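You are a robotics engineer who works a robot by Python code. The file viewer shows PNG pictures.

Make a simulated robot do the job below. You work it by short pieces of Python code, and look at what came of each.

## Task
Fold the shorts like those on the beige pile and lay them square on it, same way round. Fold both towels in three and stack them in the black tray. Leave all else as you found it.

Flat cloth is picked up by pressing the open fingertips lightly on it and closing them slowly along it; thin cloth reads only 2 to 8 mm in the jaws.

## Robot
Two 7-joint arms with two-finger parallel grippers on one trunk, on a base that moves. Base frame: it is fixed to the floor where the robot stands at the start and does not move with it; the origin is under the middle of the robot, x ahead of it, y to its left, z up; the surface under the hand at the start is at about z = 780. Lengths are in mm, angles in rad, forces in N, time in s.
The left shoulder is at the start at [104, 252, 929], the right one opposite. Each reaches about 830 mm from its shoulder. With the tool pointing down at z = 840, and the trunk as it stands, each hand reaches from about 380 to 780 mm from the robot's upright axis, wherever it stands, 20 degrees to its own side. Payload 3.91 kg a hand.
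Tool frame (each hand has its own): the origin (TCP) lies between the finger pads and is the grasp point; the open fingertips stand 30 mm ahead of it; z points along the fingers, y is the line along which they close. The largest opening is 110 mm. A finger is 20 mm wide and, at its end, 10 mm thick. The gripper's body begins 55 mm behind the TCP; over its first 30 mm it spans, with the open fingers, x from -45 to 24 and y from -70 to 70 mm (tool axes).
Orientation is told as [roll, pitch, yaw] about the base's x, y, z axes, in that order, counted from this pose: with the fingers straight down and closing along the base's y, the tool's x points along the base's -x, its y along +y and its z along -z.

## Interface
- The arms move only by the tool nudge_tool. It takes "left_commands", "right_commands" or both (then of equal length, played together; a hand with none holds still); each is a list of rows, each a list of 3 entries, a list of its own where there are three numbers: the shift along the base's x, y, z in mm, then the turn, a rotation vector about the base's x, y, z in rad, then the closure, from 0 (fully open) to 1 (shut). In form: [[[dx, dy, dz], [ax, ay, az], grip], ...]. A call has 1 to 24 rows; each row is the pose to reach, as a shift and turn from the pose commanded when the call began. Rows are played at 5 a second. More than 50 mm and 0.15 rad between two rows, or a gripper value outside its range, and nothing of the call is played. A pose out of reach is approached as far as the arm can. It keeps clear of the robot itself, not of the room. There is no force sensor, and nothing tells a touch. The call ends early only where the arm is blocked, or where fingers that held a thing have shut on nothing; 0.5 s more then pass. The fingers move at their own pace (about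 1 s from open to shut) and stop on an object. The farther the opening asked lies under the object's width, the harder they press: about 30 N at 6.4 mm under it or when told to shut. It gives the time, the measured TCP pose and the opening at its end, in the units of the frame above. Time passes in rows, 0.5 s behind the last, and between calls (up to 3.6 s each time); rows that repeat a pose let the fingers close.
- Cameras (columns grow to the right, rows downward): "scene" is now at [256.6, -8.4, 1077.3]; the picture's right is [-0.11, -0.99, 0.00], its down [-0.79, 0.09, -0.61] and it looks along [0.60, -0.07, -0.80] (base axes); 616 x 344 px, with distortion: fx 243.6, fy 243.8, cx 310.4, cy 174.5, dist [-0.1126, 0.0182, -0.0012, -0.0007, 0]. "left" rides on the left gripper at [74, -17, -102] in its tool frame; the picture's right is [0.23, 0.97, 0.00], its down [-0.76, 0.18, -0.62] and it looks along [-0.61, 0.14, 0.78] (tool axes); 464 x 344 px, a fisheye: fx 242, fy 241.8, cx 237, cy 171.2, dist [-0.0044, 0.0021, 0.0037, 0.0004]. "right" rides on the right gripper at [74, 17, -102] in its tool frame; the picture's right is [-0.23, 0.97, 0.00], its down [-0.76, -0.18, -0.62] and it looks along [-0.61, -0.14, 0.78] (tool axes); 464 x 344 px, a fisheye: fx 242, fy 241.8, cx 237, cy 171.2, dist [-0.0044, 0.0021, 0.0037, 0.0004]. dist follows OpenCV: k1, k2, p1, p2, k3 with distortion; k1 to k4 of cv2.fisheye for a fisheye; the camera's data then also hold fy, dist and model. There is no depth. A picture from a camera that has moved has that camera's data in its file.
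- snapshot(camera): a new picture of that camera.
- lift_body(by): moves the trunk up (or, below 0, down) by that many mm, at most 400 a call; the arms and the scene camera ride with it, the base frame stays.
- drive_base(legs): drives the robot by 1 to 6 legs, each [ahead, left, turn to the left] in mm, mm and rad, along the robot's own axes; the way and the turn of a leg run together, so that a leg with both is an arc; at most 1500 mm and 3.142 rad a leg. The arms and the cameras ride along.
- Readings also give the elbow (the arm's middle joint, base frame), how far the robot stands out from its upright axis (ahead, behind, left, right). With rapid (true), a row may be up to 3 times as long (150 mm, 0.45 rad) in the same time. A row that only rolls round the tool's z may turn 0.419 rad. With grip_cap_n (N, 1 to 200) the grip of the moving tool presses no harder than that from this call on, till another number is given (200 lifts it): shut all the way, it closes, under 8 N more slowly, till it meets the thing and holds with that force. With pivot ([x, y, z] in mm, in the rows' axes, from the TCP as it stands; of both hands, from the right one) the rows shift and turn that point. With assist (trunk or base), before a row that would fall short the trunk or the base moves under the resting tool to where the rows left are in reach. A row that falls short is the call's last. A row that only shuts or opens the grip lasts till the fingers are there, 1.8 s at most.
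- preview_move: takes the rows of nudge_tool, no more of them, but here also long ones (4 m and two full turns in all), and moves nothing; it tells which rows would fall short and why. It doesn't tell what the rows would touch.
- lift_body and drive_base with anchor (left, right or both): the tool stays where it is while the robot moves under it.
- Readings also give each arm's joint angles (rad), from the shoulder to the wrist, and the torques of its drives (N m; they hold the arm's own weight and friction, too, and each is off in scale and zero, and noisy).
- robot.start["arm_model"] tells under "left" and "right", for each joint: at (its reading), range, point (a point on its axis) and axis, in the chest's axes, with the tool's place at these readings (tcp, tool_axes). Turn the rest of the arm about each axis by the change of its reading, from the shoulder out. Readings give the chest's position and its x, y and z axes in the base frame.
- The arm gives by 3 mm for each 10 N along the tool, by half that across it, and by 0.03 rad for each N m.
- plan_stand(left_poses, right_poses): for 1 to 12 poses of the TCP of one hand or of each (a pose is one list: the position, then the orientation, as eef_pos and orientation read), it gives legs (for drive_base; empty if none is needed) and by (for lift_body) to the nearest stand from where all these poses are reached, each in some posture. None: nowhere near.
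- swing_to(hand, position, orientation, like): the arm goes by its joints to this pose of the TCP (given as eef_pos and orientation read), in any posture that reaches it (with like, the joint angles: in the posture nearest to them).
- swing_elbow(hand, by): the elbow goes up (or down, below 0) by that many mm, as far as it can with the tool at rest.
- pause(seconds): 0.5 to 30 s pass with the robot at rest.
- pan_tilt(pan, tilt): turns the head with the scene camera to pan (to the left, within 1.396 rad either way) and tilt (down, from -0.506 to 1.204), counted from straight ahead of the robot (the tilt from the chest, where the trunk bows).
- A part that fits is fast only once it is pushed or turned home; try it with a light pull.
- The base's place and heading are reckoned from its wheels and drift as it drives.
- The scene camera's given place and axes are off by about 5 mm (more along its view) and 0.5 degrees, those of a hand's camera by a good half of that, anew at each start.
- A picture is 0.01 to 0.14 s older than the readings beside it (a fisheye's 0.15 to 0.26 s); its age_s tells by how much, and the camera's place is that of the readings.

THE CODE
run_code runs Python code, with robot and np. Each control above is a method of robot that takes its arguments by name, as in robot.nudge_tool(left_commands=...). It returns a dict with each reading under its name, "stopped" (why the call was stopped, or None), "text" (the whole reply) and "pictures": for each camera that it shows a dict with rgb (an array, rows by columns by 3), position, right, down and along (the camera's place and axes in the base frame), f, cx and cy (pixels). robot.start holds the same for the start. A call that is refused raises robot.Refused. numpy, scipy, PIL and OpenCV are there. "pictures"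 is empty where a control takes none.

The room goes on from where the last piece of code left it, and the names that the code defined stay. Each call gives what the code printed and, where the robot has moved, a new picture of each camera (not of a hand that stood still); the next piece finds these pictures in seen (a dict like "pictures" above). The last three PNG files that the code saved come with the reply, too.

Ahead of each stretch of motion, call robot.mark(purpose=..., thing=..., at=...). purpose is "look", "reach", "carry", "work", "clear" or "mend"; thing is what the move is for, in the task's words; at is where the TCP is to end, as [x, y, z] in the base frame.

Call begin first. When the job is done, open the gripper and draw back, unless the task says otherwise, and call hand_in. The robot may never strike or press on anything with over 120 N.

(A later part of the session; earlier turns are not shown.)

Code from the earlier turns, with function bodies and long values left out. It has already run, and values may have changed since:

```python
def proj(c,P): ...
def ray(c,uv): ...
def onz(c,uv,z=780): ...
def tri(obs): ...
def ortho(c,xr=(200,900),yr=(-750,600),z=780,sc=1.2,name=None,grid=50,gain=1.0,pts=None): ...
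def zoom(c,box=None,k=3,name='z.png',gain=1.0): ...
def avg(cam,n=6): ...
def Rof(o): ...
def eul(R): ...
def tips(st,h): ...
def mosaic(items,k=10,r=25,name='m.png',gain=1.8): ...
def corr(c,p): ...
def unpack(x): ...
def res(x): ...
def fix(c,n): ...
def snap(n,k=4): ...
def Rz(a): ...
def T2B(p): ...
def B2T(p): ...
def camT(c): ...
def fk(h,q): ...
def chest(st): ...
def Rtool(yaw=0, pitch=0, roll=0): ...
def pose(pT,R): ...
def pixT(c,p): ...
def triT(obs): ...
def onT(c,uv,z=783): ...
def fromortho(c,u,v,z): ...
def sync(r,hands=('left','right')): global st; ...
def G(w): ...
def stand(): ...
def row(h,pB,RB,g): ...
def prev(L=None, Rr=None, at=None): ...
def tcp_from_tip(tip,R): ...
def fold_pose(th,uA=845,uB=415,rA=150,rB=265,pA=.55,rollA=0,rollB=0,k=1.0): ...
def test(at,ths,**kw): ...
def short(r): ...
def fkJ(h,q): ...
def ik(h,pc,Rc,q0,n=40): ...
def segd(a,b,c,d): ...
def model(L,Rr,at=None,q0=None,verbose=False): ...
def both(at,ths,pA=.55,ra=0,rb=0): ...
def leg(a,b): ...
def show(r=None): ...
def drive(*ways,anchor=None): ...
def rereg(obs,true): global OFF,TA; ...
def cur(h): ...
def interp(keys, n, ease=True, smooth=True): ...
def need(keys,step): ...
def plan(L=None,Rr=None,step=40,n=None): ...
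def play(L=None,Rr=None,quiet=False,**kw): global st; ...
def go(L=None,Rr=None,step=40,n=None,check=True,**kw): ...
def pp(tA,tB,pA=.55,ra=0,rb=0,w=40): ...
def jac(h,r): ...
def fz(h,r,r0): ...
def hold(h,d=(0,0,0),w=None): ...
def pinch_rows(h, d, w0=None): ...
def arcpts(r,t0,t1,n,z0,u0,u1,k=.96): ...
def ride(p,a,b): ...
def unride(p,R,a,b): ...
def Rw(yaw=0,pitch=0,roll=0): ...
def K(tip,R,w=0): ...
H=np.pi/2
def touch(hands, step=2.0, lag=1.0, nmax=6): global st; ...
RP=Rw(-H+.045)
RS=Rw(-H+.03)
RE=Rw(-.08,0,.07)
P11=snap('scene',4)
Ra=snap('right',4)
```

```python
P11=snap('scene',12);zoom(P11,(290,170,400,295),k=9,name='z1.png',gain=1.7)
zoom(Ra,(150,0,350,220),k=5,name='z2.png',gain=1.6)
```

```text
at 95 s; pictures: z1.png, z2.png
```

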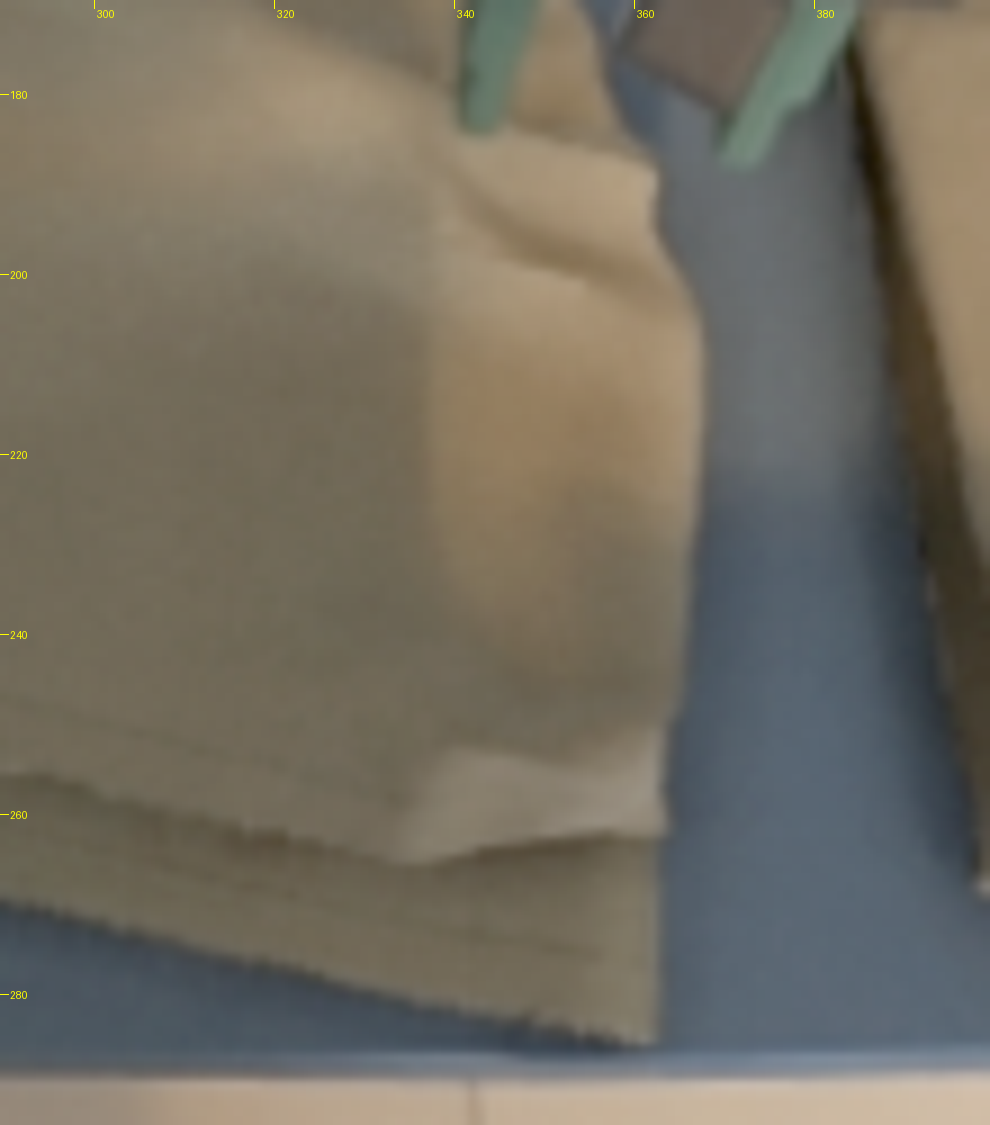

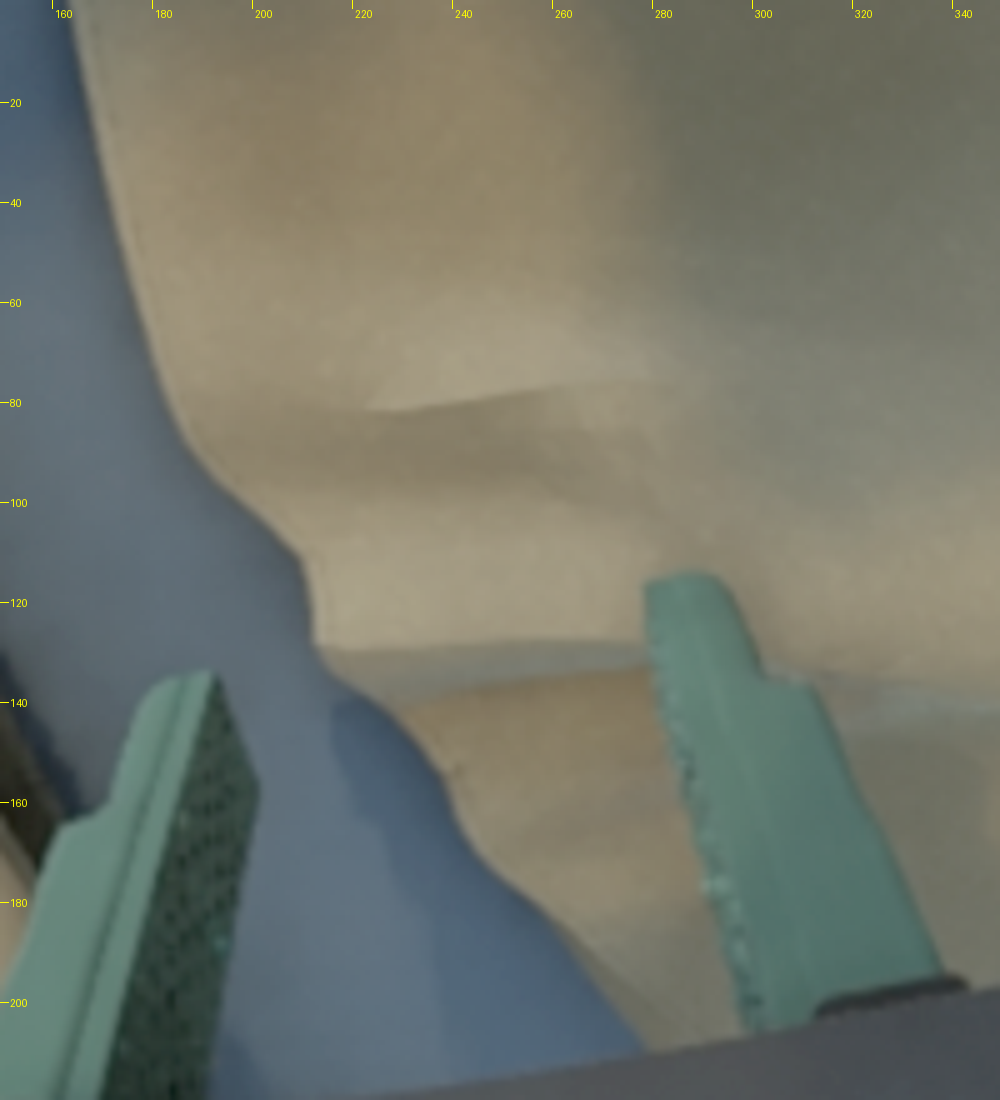

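```python
yw=-.08
robot.mark(purpose="reach",thing="shorts",at=list(T2B([560,-459,812])))
r=go(None,[K([561,-458,800],Rw(yw,0,.057),58),K([560,-457,782],Rw(yw,0,.057),58)],step=14,quiet=True)
touch(['right'],step=1.5,lag=2.5,nmax=3)
z0=cur('right')[0][2]-30
d=Rz(yw)@np.array([0,1,0.]);c0=np.array([560,-457,z0])
rows=[K(c0+d*(58-w)/2,Rw(yw,0,min(.13,3.8/(w+10))),w) for w in (53,48,43,38,33,28,23,18)]
rows+=[K(c0+d*24,Rw(yw,0,.13),0)]*3
robot.mark(purpose="work",thing="shorts",at=list(T2B(rows[-1][0])))
r=play(None,rows)
Ra=snap('right',4);zoom(Ra,(120,0,380,220),k=5,name='z1.png',gain=1.7)
P11=snap('scene',4);ortho(camT(P11),xr=(320,920),yr=(-650,-150),z=785,name='o2.png',gain=1.6,sc=2.0);
```

```text
{'right': (np.float64(812.0), np.float64(1.9))}
{'right': (np.float64(810.5), np.float64(3.4))}
left T [ 602.3 -244.3  887.3] cmd [ 603. -245.  887.] z [ 0.  0. -1.] w 9.5 elbow [ 432.   12. 1067.] tq [21.9, 1.49, 8.12, 1.58, 0.15, -0.05, -0.07] q [1.92, 0.443, -1.454, 1.548, 1.428, -1.616, -0.443]
right T [ 562.1 -436.5  814. ] cmd [ 561.9 -437.   810.2] z [ 0.    0.13 -0.99] w 10.5 elbow [ 440. -732. 1089.] tq [15.3, -0.74, 5.48, 0.07, 0.19, 0.08, -0.09] q [2.025, 0.469, -1.834, 1.688, -1.609, 1.164, -1.827]
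stand [  55.919 -360.816    0.016] stopped None t 99.3 chest z 1121.7
at 99 s; pictures: scene, right, z1.png, o2.png
```

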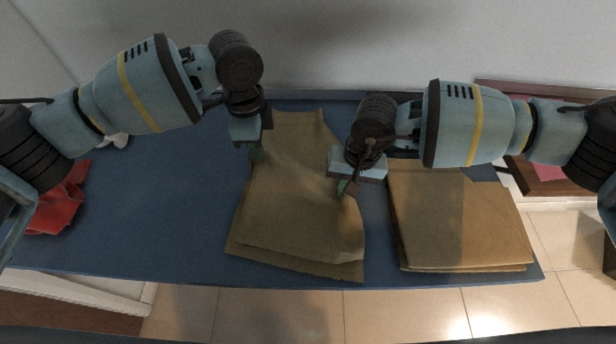

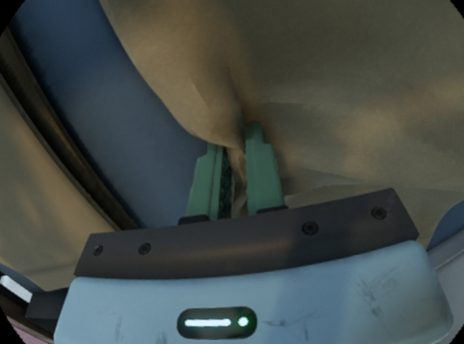

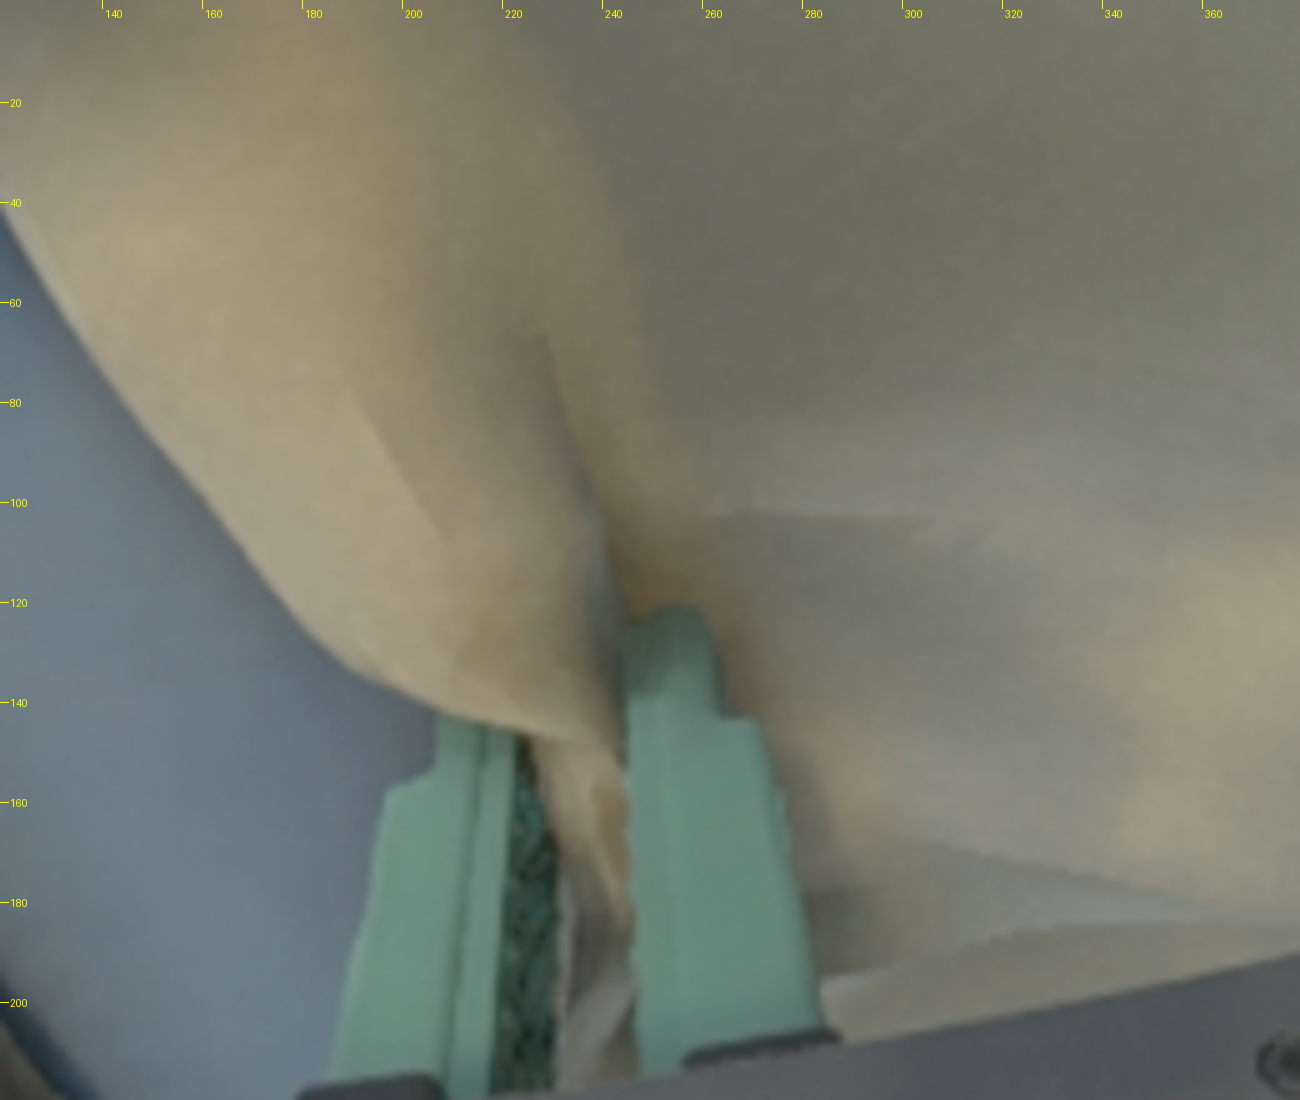

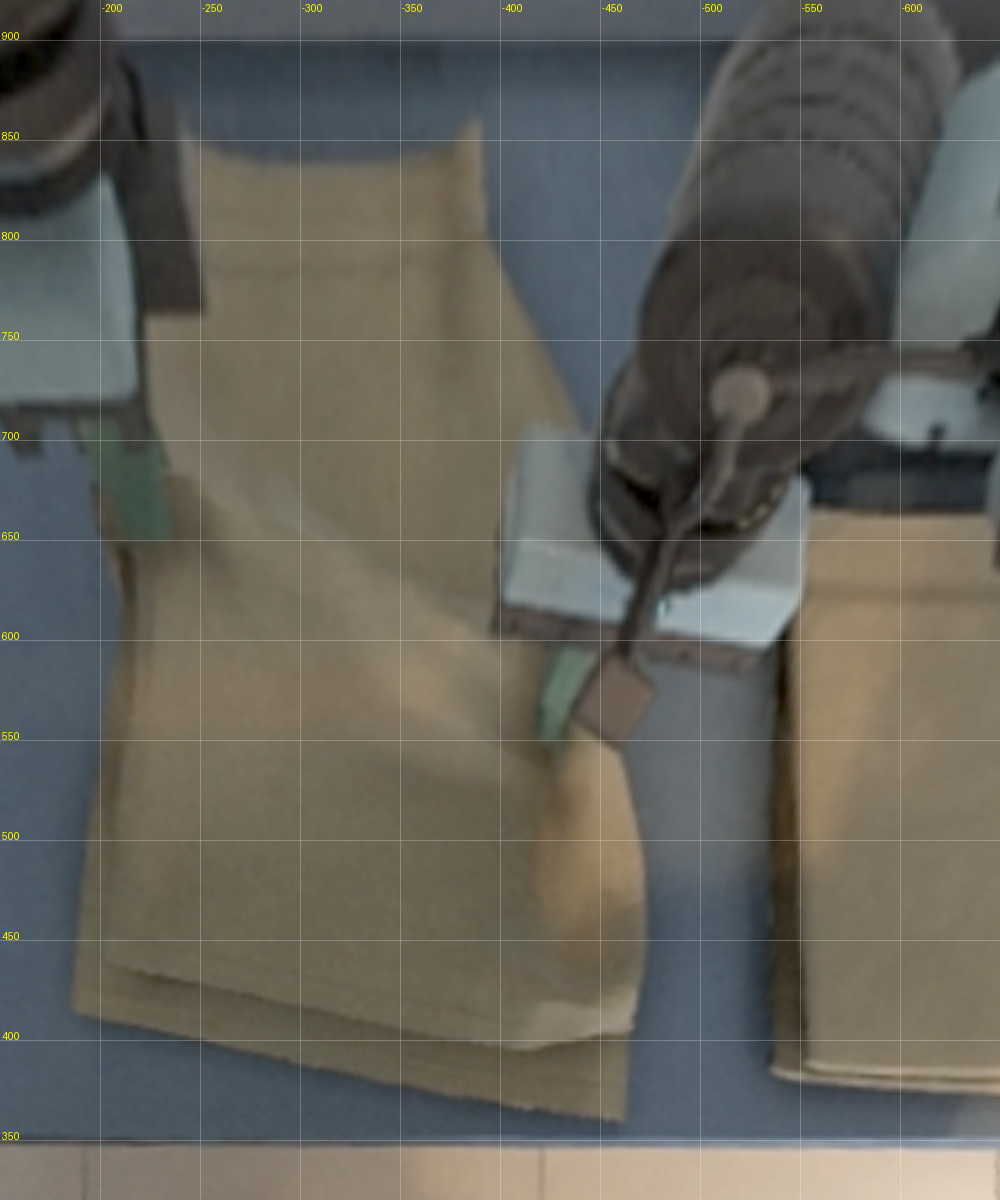

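```python
robot.mark(purpose="carry",thing="shorts",at=list(T2B([603,-442,940])))
r=go([K([603,-245,865],RP),K([603,-245,915],Rw(-H))],[K([585,-438,850],Rw(-.04,0,.13)),K([603,-441,920],Rw(0,0,.13))],step=20)
P11=snap('scene',4);zoom(P11,(200,60,460,300),k=4,name='z1.png',gain=1.5)
```

```text
left T [ 602.9 -244.4  945.3] cmd [ 603. -245.  945.] z [ 0. -0. -1.] w 9.5 elbow [ 435.   12. 1094.] tq [21.57, 0.86, 7.88, 0.82, 0.1, -0.07, -0.04] q [1.997, 0.44, -1.393, 1.552, 1.496, -1.71, -0.48]
right T [ 602.5 -444.   949.4] cmd [ 603.  -444.9  949.7] z [-0.    0.13 -0.99] w 10.2 elbow [ 438. -729. 1152.] tq [20.94, 0.8, 8.46, -1.53, 0.17, 0.05, -0.11] q [2.213, 0.466, -1.693, 1.571, -1.386, 1.396, -2.037]
stand [  55.919 -360.816    0.016] stopped None t 101.7 chest z 1122.3
at 102 s; pictures: scene, right, left, z1.png
```

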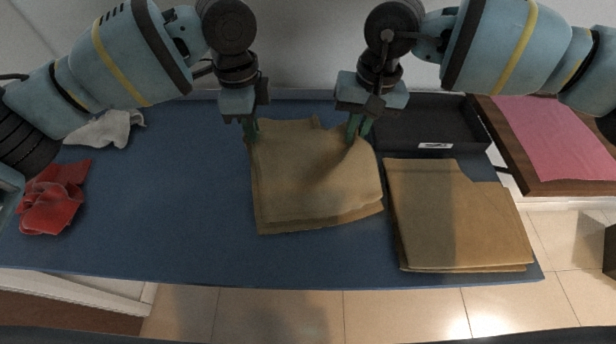

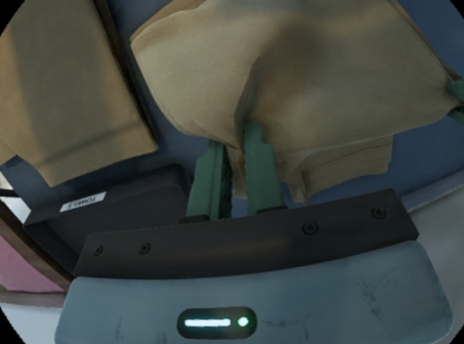

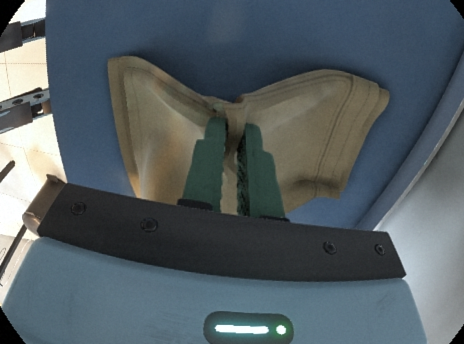

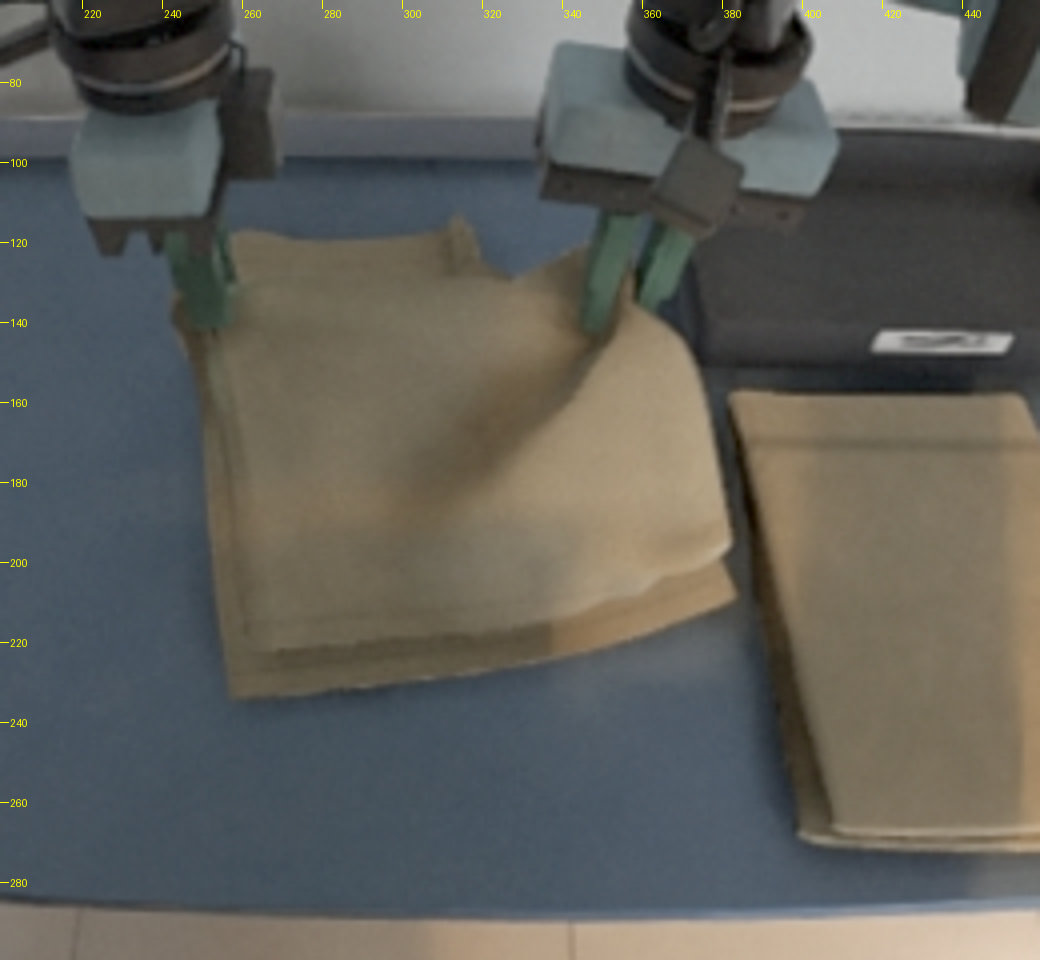

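```python
robot.mark(purpose="carry",thing="shorts",at=list(T2B([640,-245,1140])))
r=go([K([606,-245,1030],Rw(-H,.12)),K([650,-245,1115],Rw(-H,.3))],[K([606,-442,1035],Rw(0,.12,.13)),K([650,-442,1120],Rw(0,.3,.13))],step=25)
P12=snap('scene',4);L12=snap('left',3);R12=snap('right',3);zoom(P12,(180,0,440,240),k=4,name='z1.png',gain=1.5)
```

```text
left T [ 640.8 -244.9 1143.3] cmd [ 641.1 -245.  1143.7] z [ 0.3   0.   -0.96] w 9.5 elbow [ 425.   -6. 1211.] tq [21.91, 1.24, 7.53, -1.47, -0.25, 0.07, -0.13] q [2.368, 0.384, -1.356, 1.412, 1.531, -1.778, -0.557]
right T [ 641.2 -444.8 1148.3] cmd [ 641.1 -445.7 1148.4] z [ 0.3   0.13 -0.95] w 10.0 elbow [ 415. -714. 1250.] tq [20.45, 0.24, 7.97, -3.01, -0.09, -0.12, -0.06] q [2.527, 0.415, -1.588, 1.422, -1.377, 1.529, -2.079]
stand [  55.919 -360.816    0.016] stopped None t 104.6 chest z 1122.1
at 107 s; pictures: scene, right, left, z1.png
```

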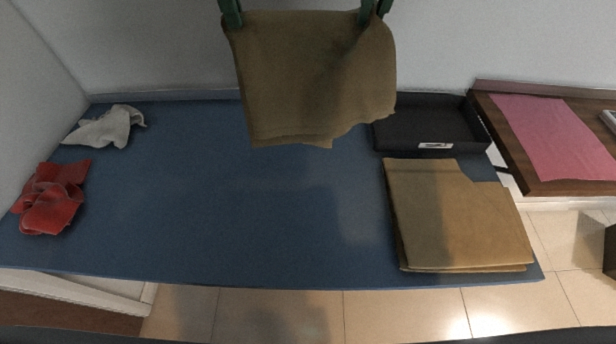

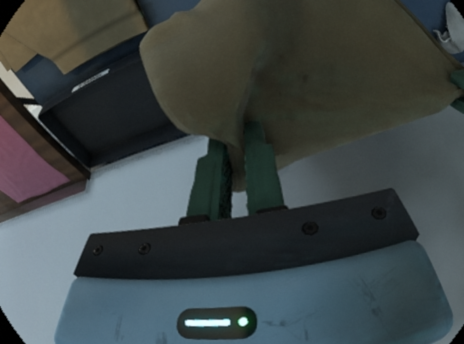

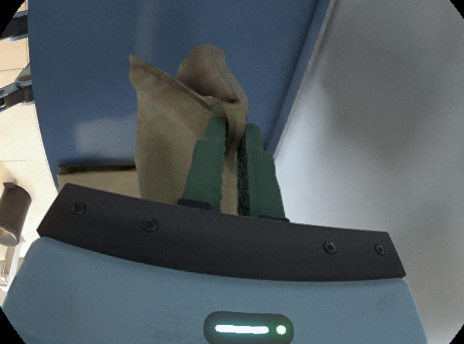

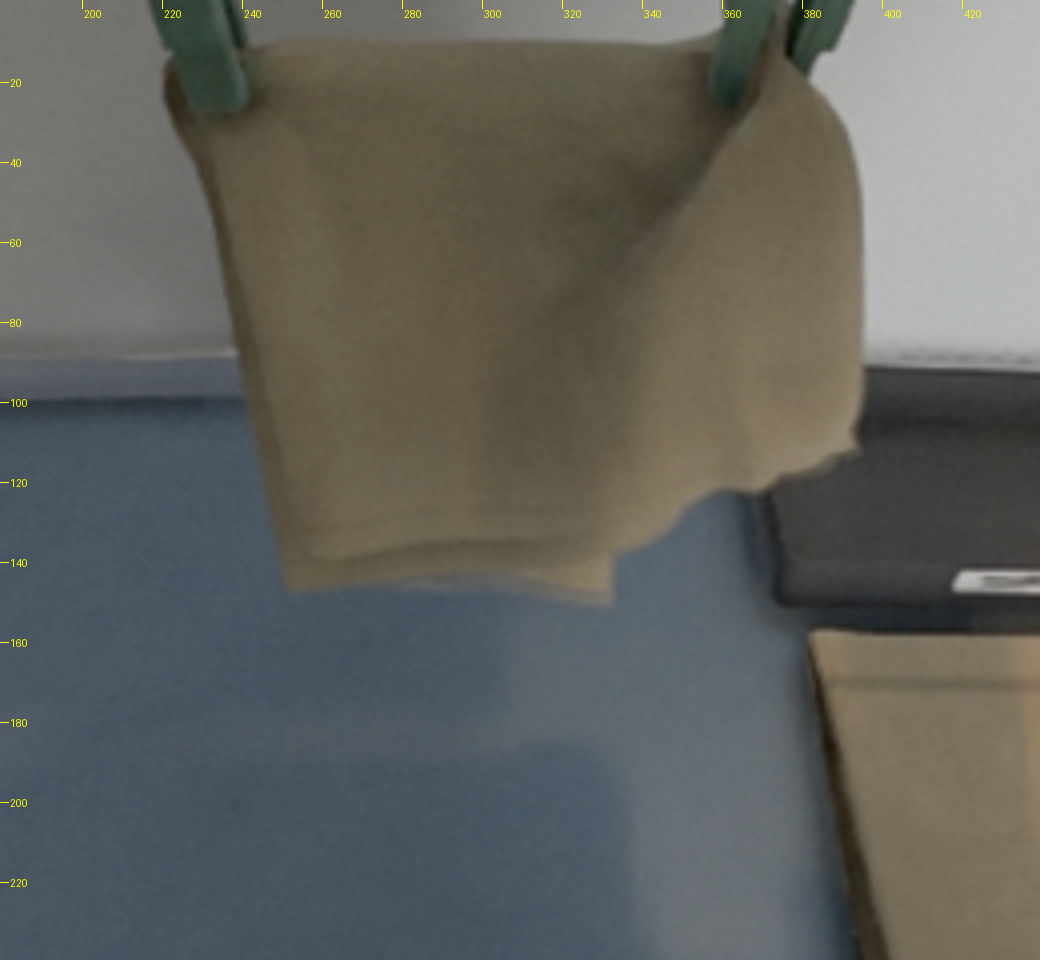

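```python
print('hem in',triT([(P12,(251.5,146.5)),(L12,(131,55))]))
zoom(L12,(100,20,300,200),k=5,name='z1.png',gain=1.5);zoom(R12,(100,0,464,200),k=4,name='z2.png',gain=1.8)
ortho(camT(P12),xr=(340,920),yr=(-900,-480),z=805,name='o2.png',gain=1.4,sc=2.2)
def onu(c,uv,u):
    c=camT(c);d=ray(c,uv)[0];return (c['position']+d*(u-c['position'][0])/d[0]).round(1)
for u in (630,650,670): print(u,onu(P12,(332,150),u),onu(P12,(394,111),u),onu(P12,(220,20),u),onu(P12,(300,10),u))
```

```text
hem in (array([ 573.5, -248. ,  922.8]), [[0.2, -0.1], [-0.1, -0.3]])
630 [ 630.  -407.6  850.1] [ 630.  -517.9  965.2] [ 630.  -230.  1127.1] [ 630.  -343.5 1138.3]
650 [ 650.  -410.1  827.3] [ 650.  -526.5  948.7] [ 650.  -222.8 1119.5] [ 650.  -342.6 1131.3]
670 [ 670.  -412.7  804.6] [ 670.  -535.1  932.3] [ 670.  -215.6 1112. ] [ 670.  -341.7 1124.4]
at 107 s; pictures: z1.png, z2.png, o2.png
```

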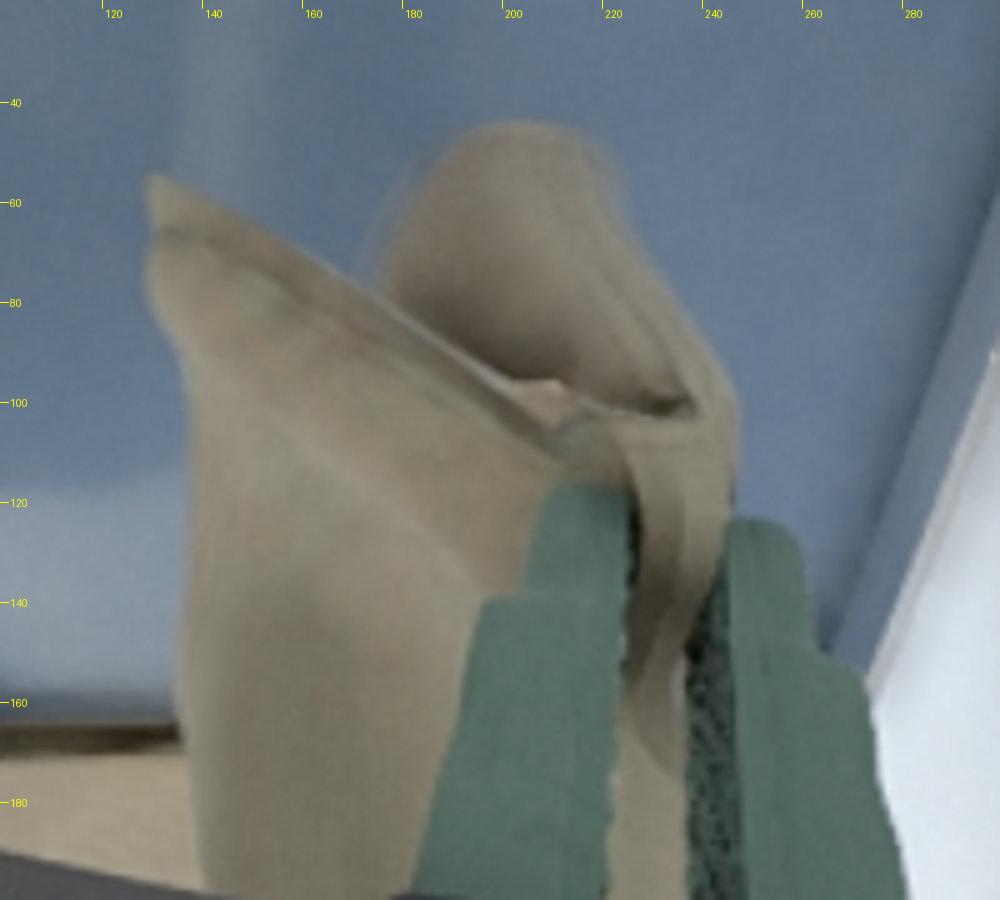

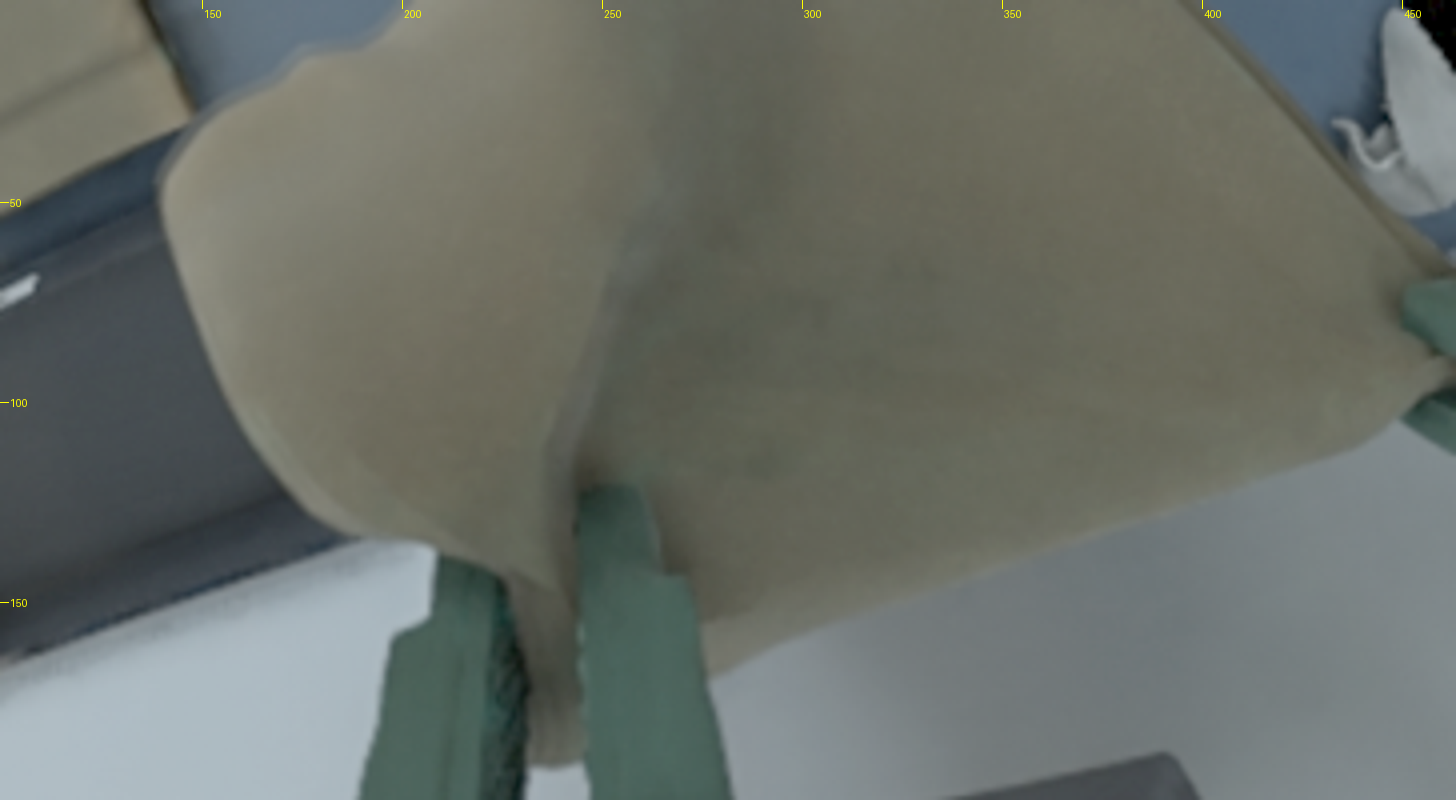

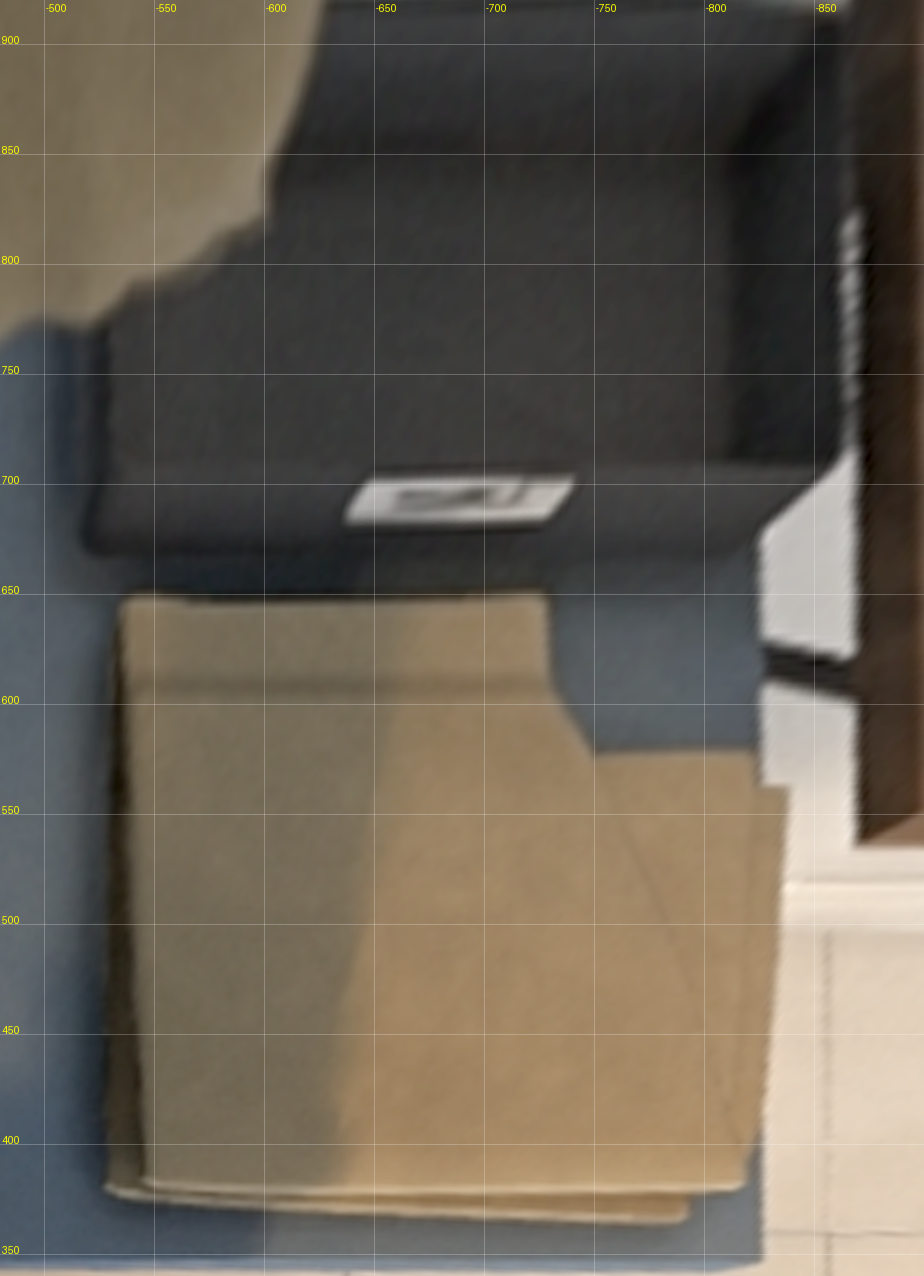

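```python
robot.mark(purpose="carry",thing="shorts",at=list(T2B([570,-573,1143])))
r=drive((-10,-682,0.01))
P13=snap('scene',6);ortho(camT(P13),xr=(320,950),yr=(-950,100),z=783,name='o2.png',gain=1.4,sc=1.6)
```

```text
[[-70.14947569278775, -320.2869388053856, -0.0063802110517479724]]
left T [ 576.  -581.6 1143.5] cmd [ 576.  -581.6 1143.5] z [ 0.3  -0.   -0.96] w 9.5 elbow [ 365. -340. 1211.] tq [21.69, 1.16, 7.58, -0.98, -0.19, 0.04, -0.04] q [2.368, 0.384, -1.354, 1.408, 1.531, -1.778, -0.559]
right T [ 572.9 -782.4 1147.8] cmd [ 572.9 -782.4 1147.8] z [ 0.3   0.12 -0.95] w 10.0 elbow [  342. -1048.  1250.] tq [20.1, 0.72, 7.96, -2.78, -0.15, -0.28, -0.09] q [2.525, 0.417, -1.588, 1.424, -1.377, 1.529, -2.079]
stand [ -10.075 -688.04    -0.003] stopped None t 111.1 chest z 1122.2
at 113 s; pictures: scene, right, left, o2.png
```

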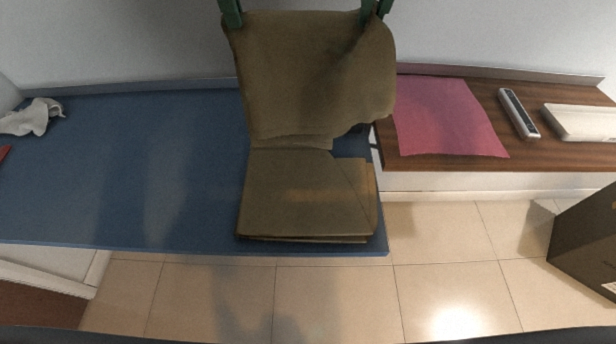

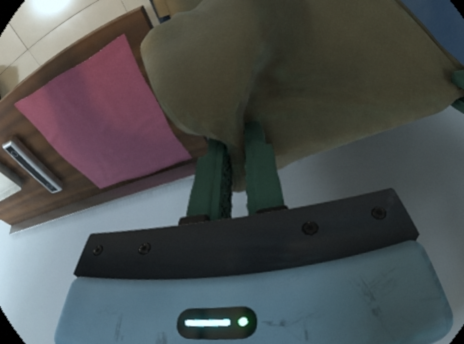

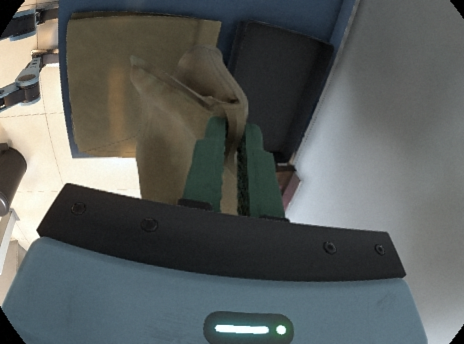

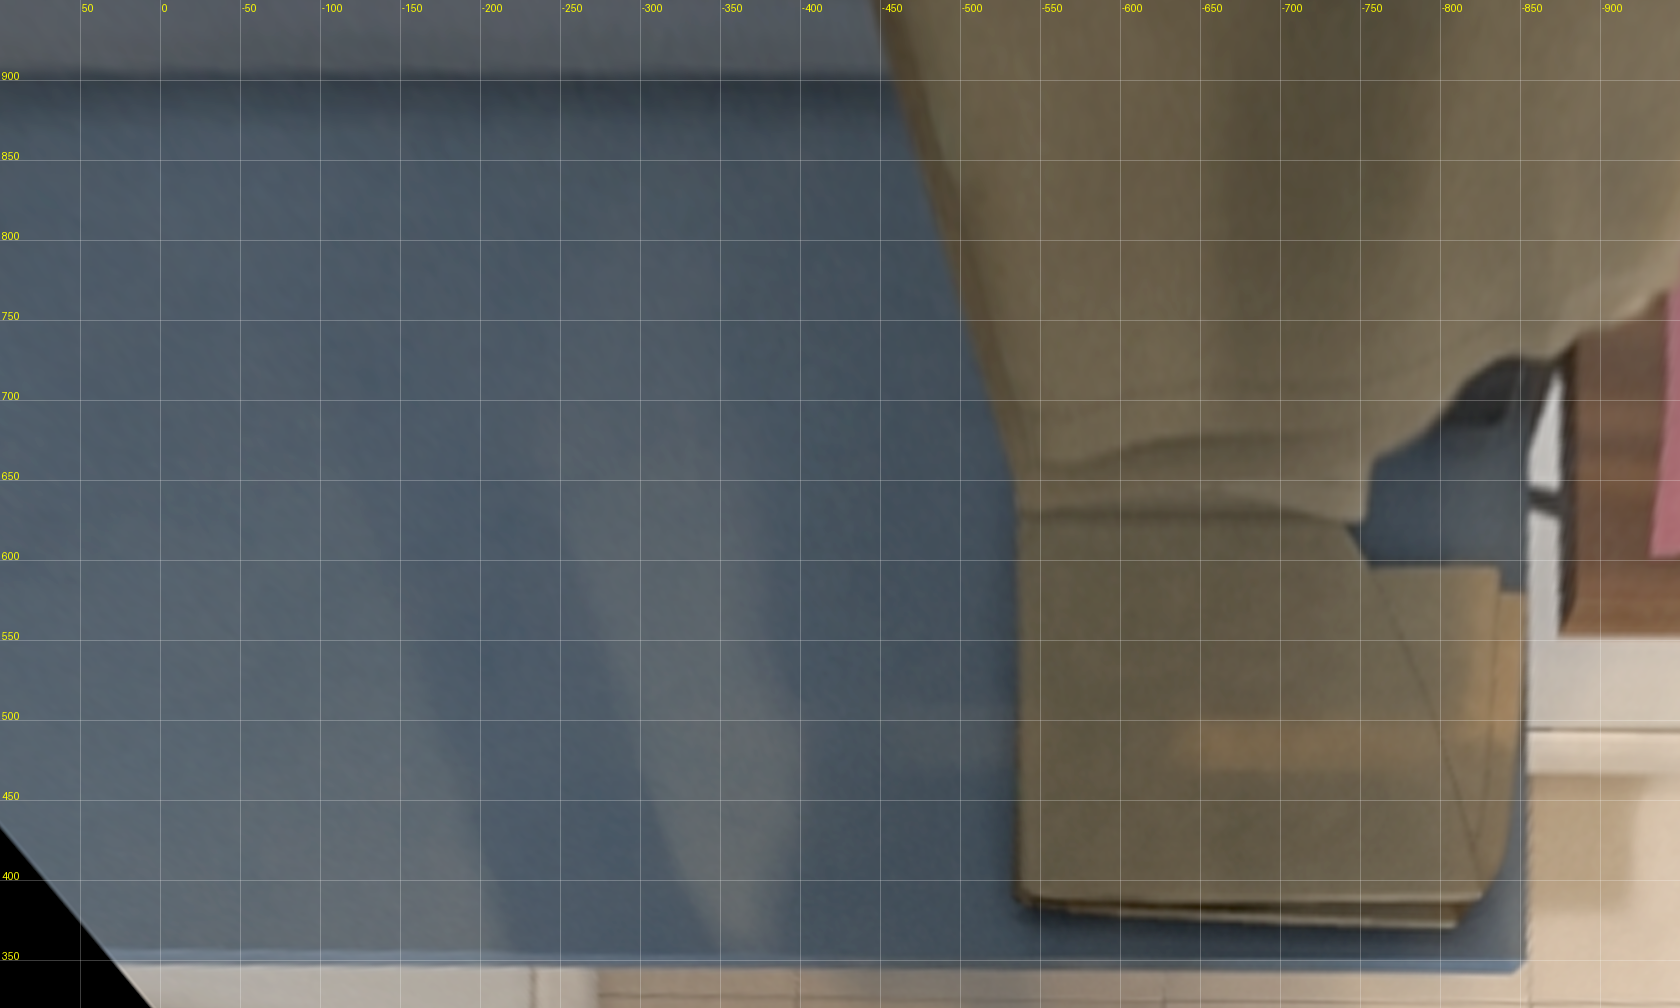

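```python
rereg([(349,-853),(356,0),(906,0),(903,-450)],[(351,-849),(351,4),(900,8),(900,-442)])
VL,VR=-573,-770
def lay(tp):
    return [K([u,VL,z],Rw(-H,p)) for u,z,p in tp],[K([u,VR,z+5],Rw(0,p,.13)) for u,z,p in tp]
tp1=[(660,1122,.45),(725,1110,.55),(730,1065,.55),(695,1030,.55),(650,1010,.55)]
tp2=[(575,985,.55),(480,895,.65),(400,818,.85)]
print(short(prev(*lay(tp1+tp2))))
robot.mark(purpose="carry",thing="shorts",at=list(T2B([378,VL,838])))
r=go(*lay(tp1),step=22)
P13=snap('scene',3);L13=snap('left',3);R13=snap('right',3)
zoom(P13,(200,20,420,260),k=4,name='z1.png',gain=1.6);zoom(L13,(40,0,340,200),k=4,name='z2.png',gain=1.7)
```

```text
TA 0.18262377154366427 OFF [ 6.898  -1.8479  0.    ] res [[-0.8, -0.2], [-0.6, -0.2], [0.4, 0.2], [1.0, 0.2]] stand [ -10.158 -687.134    0.005]
ok
left T [ 633.7 -572.5 1035.2] cmd [ 634.3 -573.  1035.6] z [ 0.52 -0.   -0.85] w 9.5 elbow [ 368. -316. 1152.] tq [21.99, 0.48, 8.25, -0.19, -0.28, 0.17, -0.13] q [2.199, 0.447, -1.489, 1.532, 1.194, -1.447, -0.482]
right T [ 634.  -773.2 1040.7] cmd [ 634.3 -773.3 1040.4] z [ 0.52  0.11 -0.85] w 10.0 elbow [  363. -1049.  1201.] tq [20.94, -0.23, 8.69, -2.57, -0.28, -0.23, -0.12] q [2.382, 0.433, -1.742, 1.527, -1.742, 1.196, -1.944]
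stand [ -10.176 -687.232    0.005] stopped None t 117.4 chest z 1120.6
at 120 s; pictures: scene, right, left, z1.png, z2.png
```

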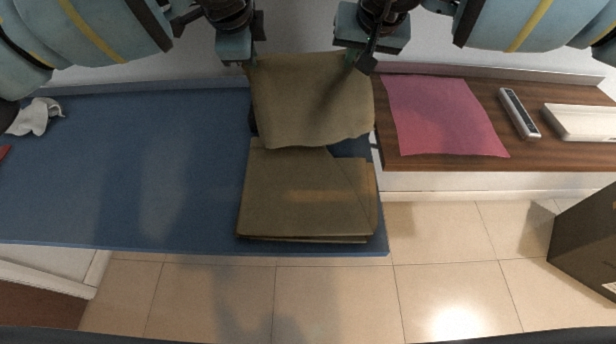

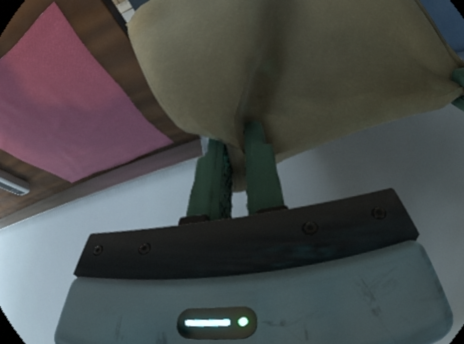

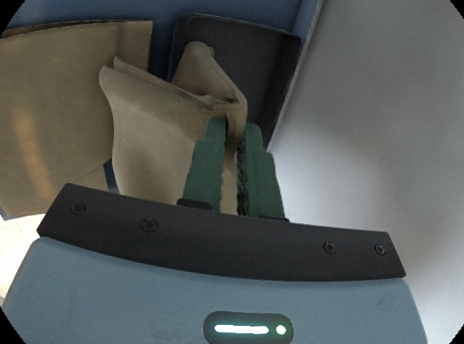

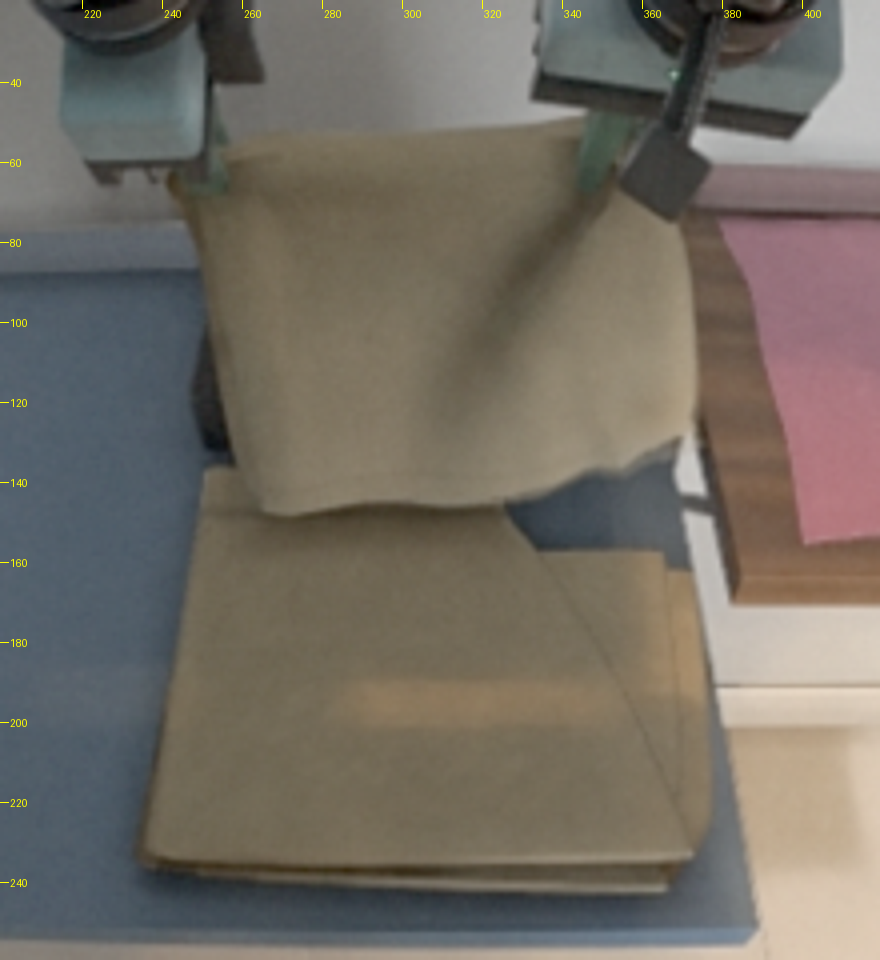

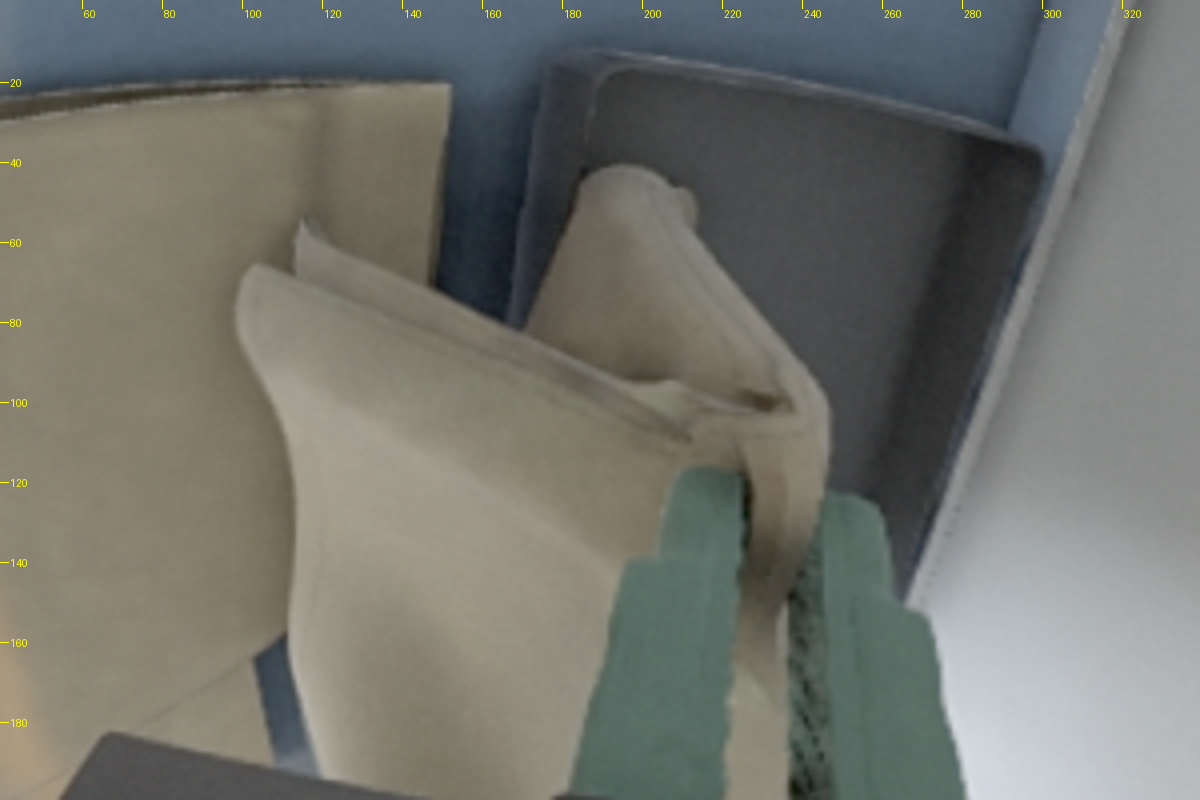

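```python
print(triT([(P13,(267,148)),(L13,(103,66))]),onT(L13,(115,55),801))
tp2=[(642,985,.55),(590,972,.55),(520,925,.6),(470,885,.68)]
r=go(*lay(tp2),step=20)
P13=snap('scene',3);L13=snap('left',3);R13=snap('right',3)
zoom(P13,(200,60,420,260),k=4,name='z1.png',gain=1.6);zoom(L13,(100,0,464,220),k=4,name='z2.png',gain=1.7)
```

```text
(array([ 587.2, -584.8,  826.1]), [[-0.6, 0.4], [0.7, 1.2]]) [[ 602.7 -577.3  801. ]]
left T [ 451.  -572.9  908.5] cmd [ 451.1 -573.   908.3] z [ 0.62 -0.   -0.78] w 9.5 elbow [ 345. -265. 1083.] tq [17.67, 1.31, 6.86, 1.8, -0.38, -0.2, -0.09] q [1.981, 0.616, -1.682, 2.318, 0.735, -1.599, 0.15]
right T [ 450.7 -772.   913.1] cmd [ 451.1 -773.   913.1] z [ 0.63  0.1  -0.77] w 10.0 elbow [  358. -1084.  1150.] tq [16.11, -0.3, 7.15, -0.2, -0.42, 0.17, -0.06] q [2.232, 0.541, -1.927, 2.314, -2.365, 1.372, -1.148]
stand [ -10.176 -687.232    0.005] stopped None t 123.3 chest z 1122.7
at 124 s; pictures: scene, right, left, z1.png, z2.png
```

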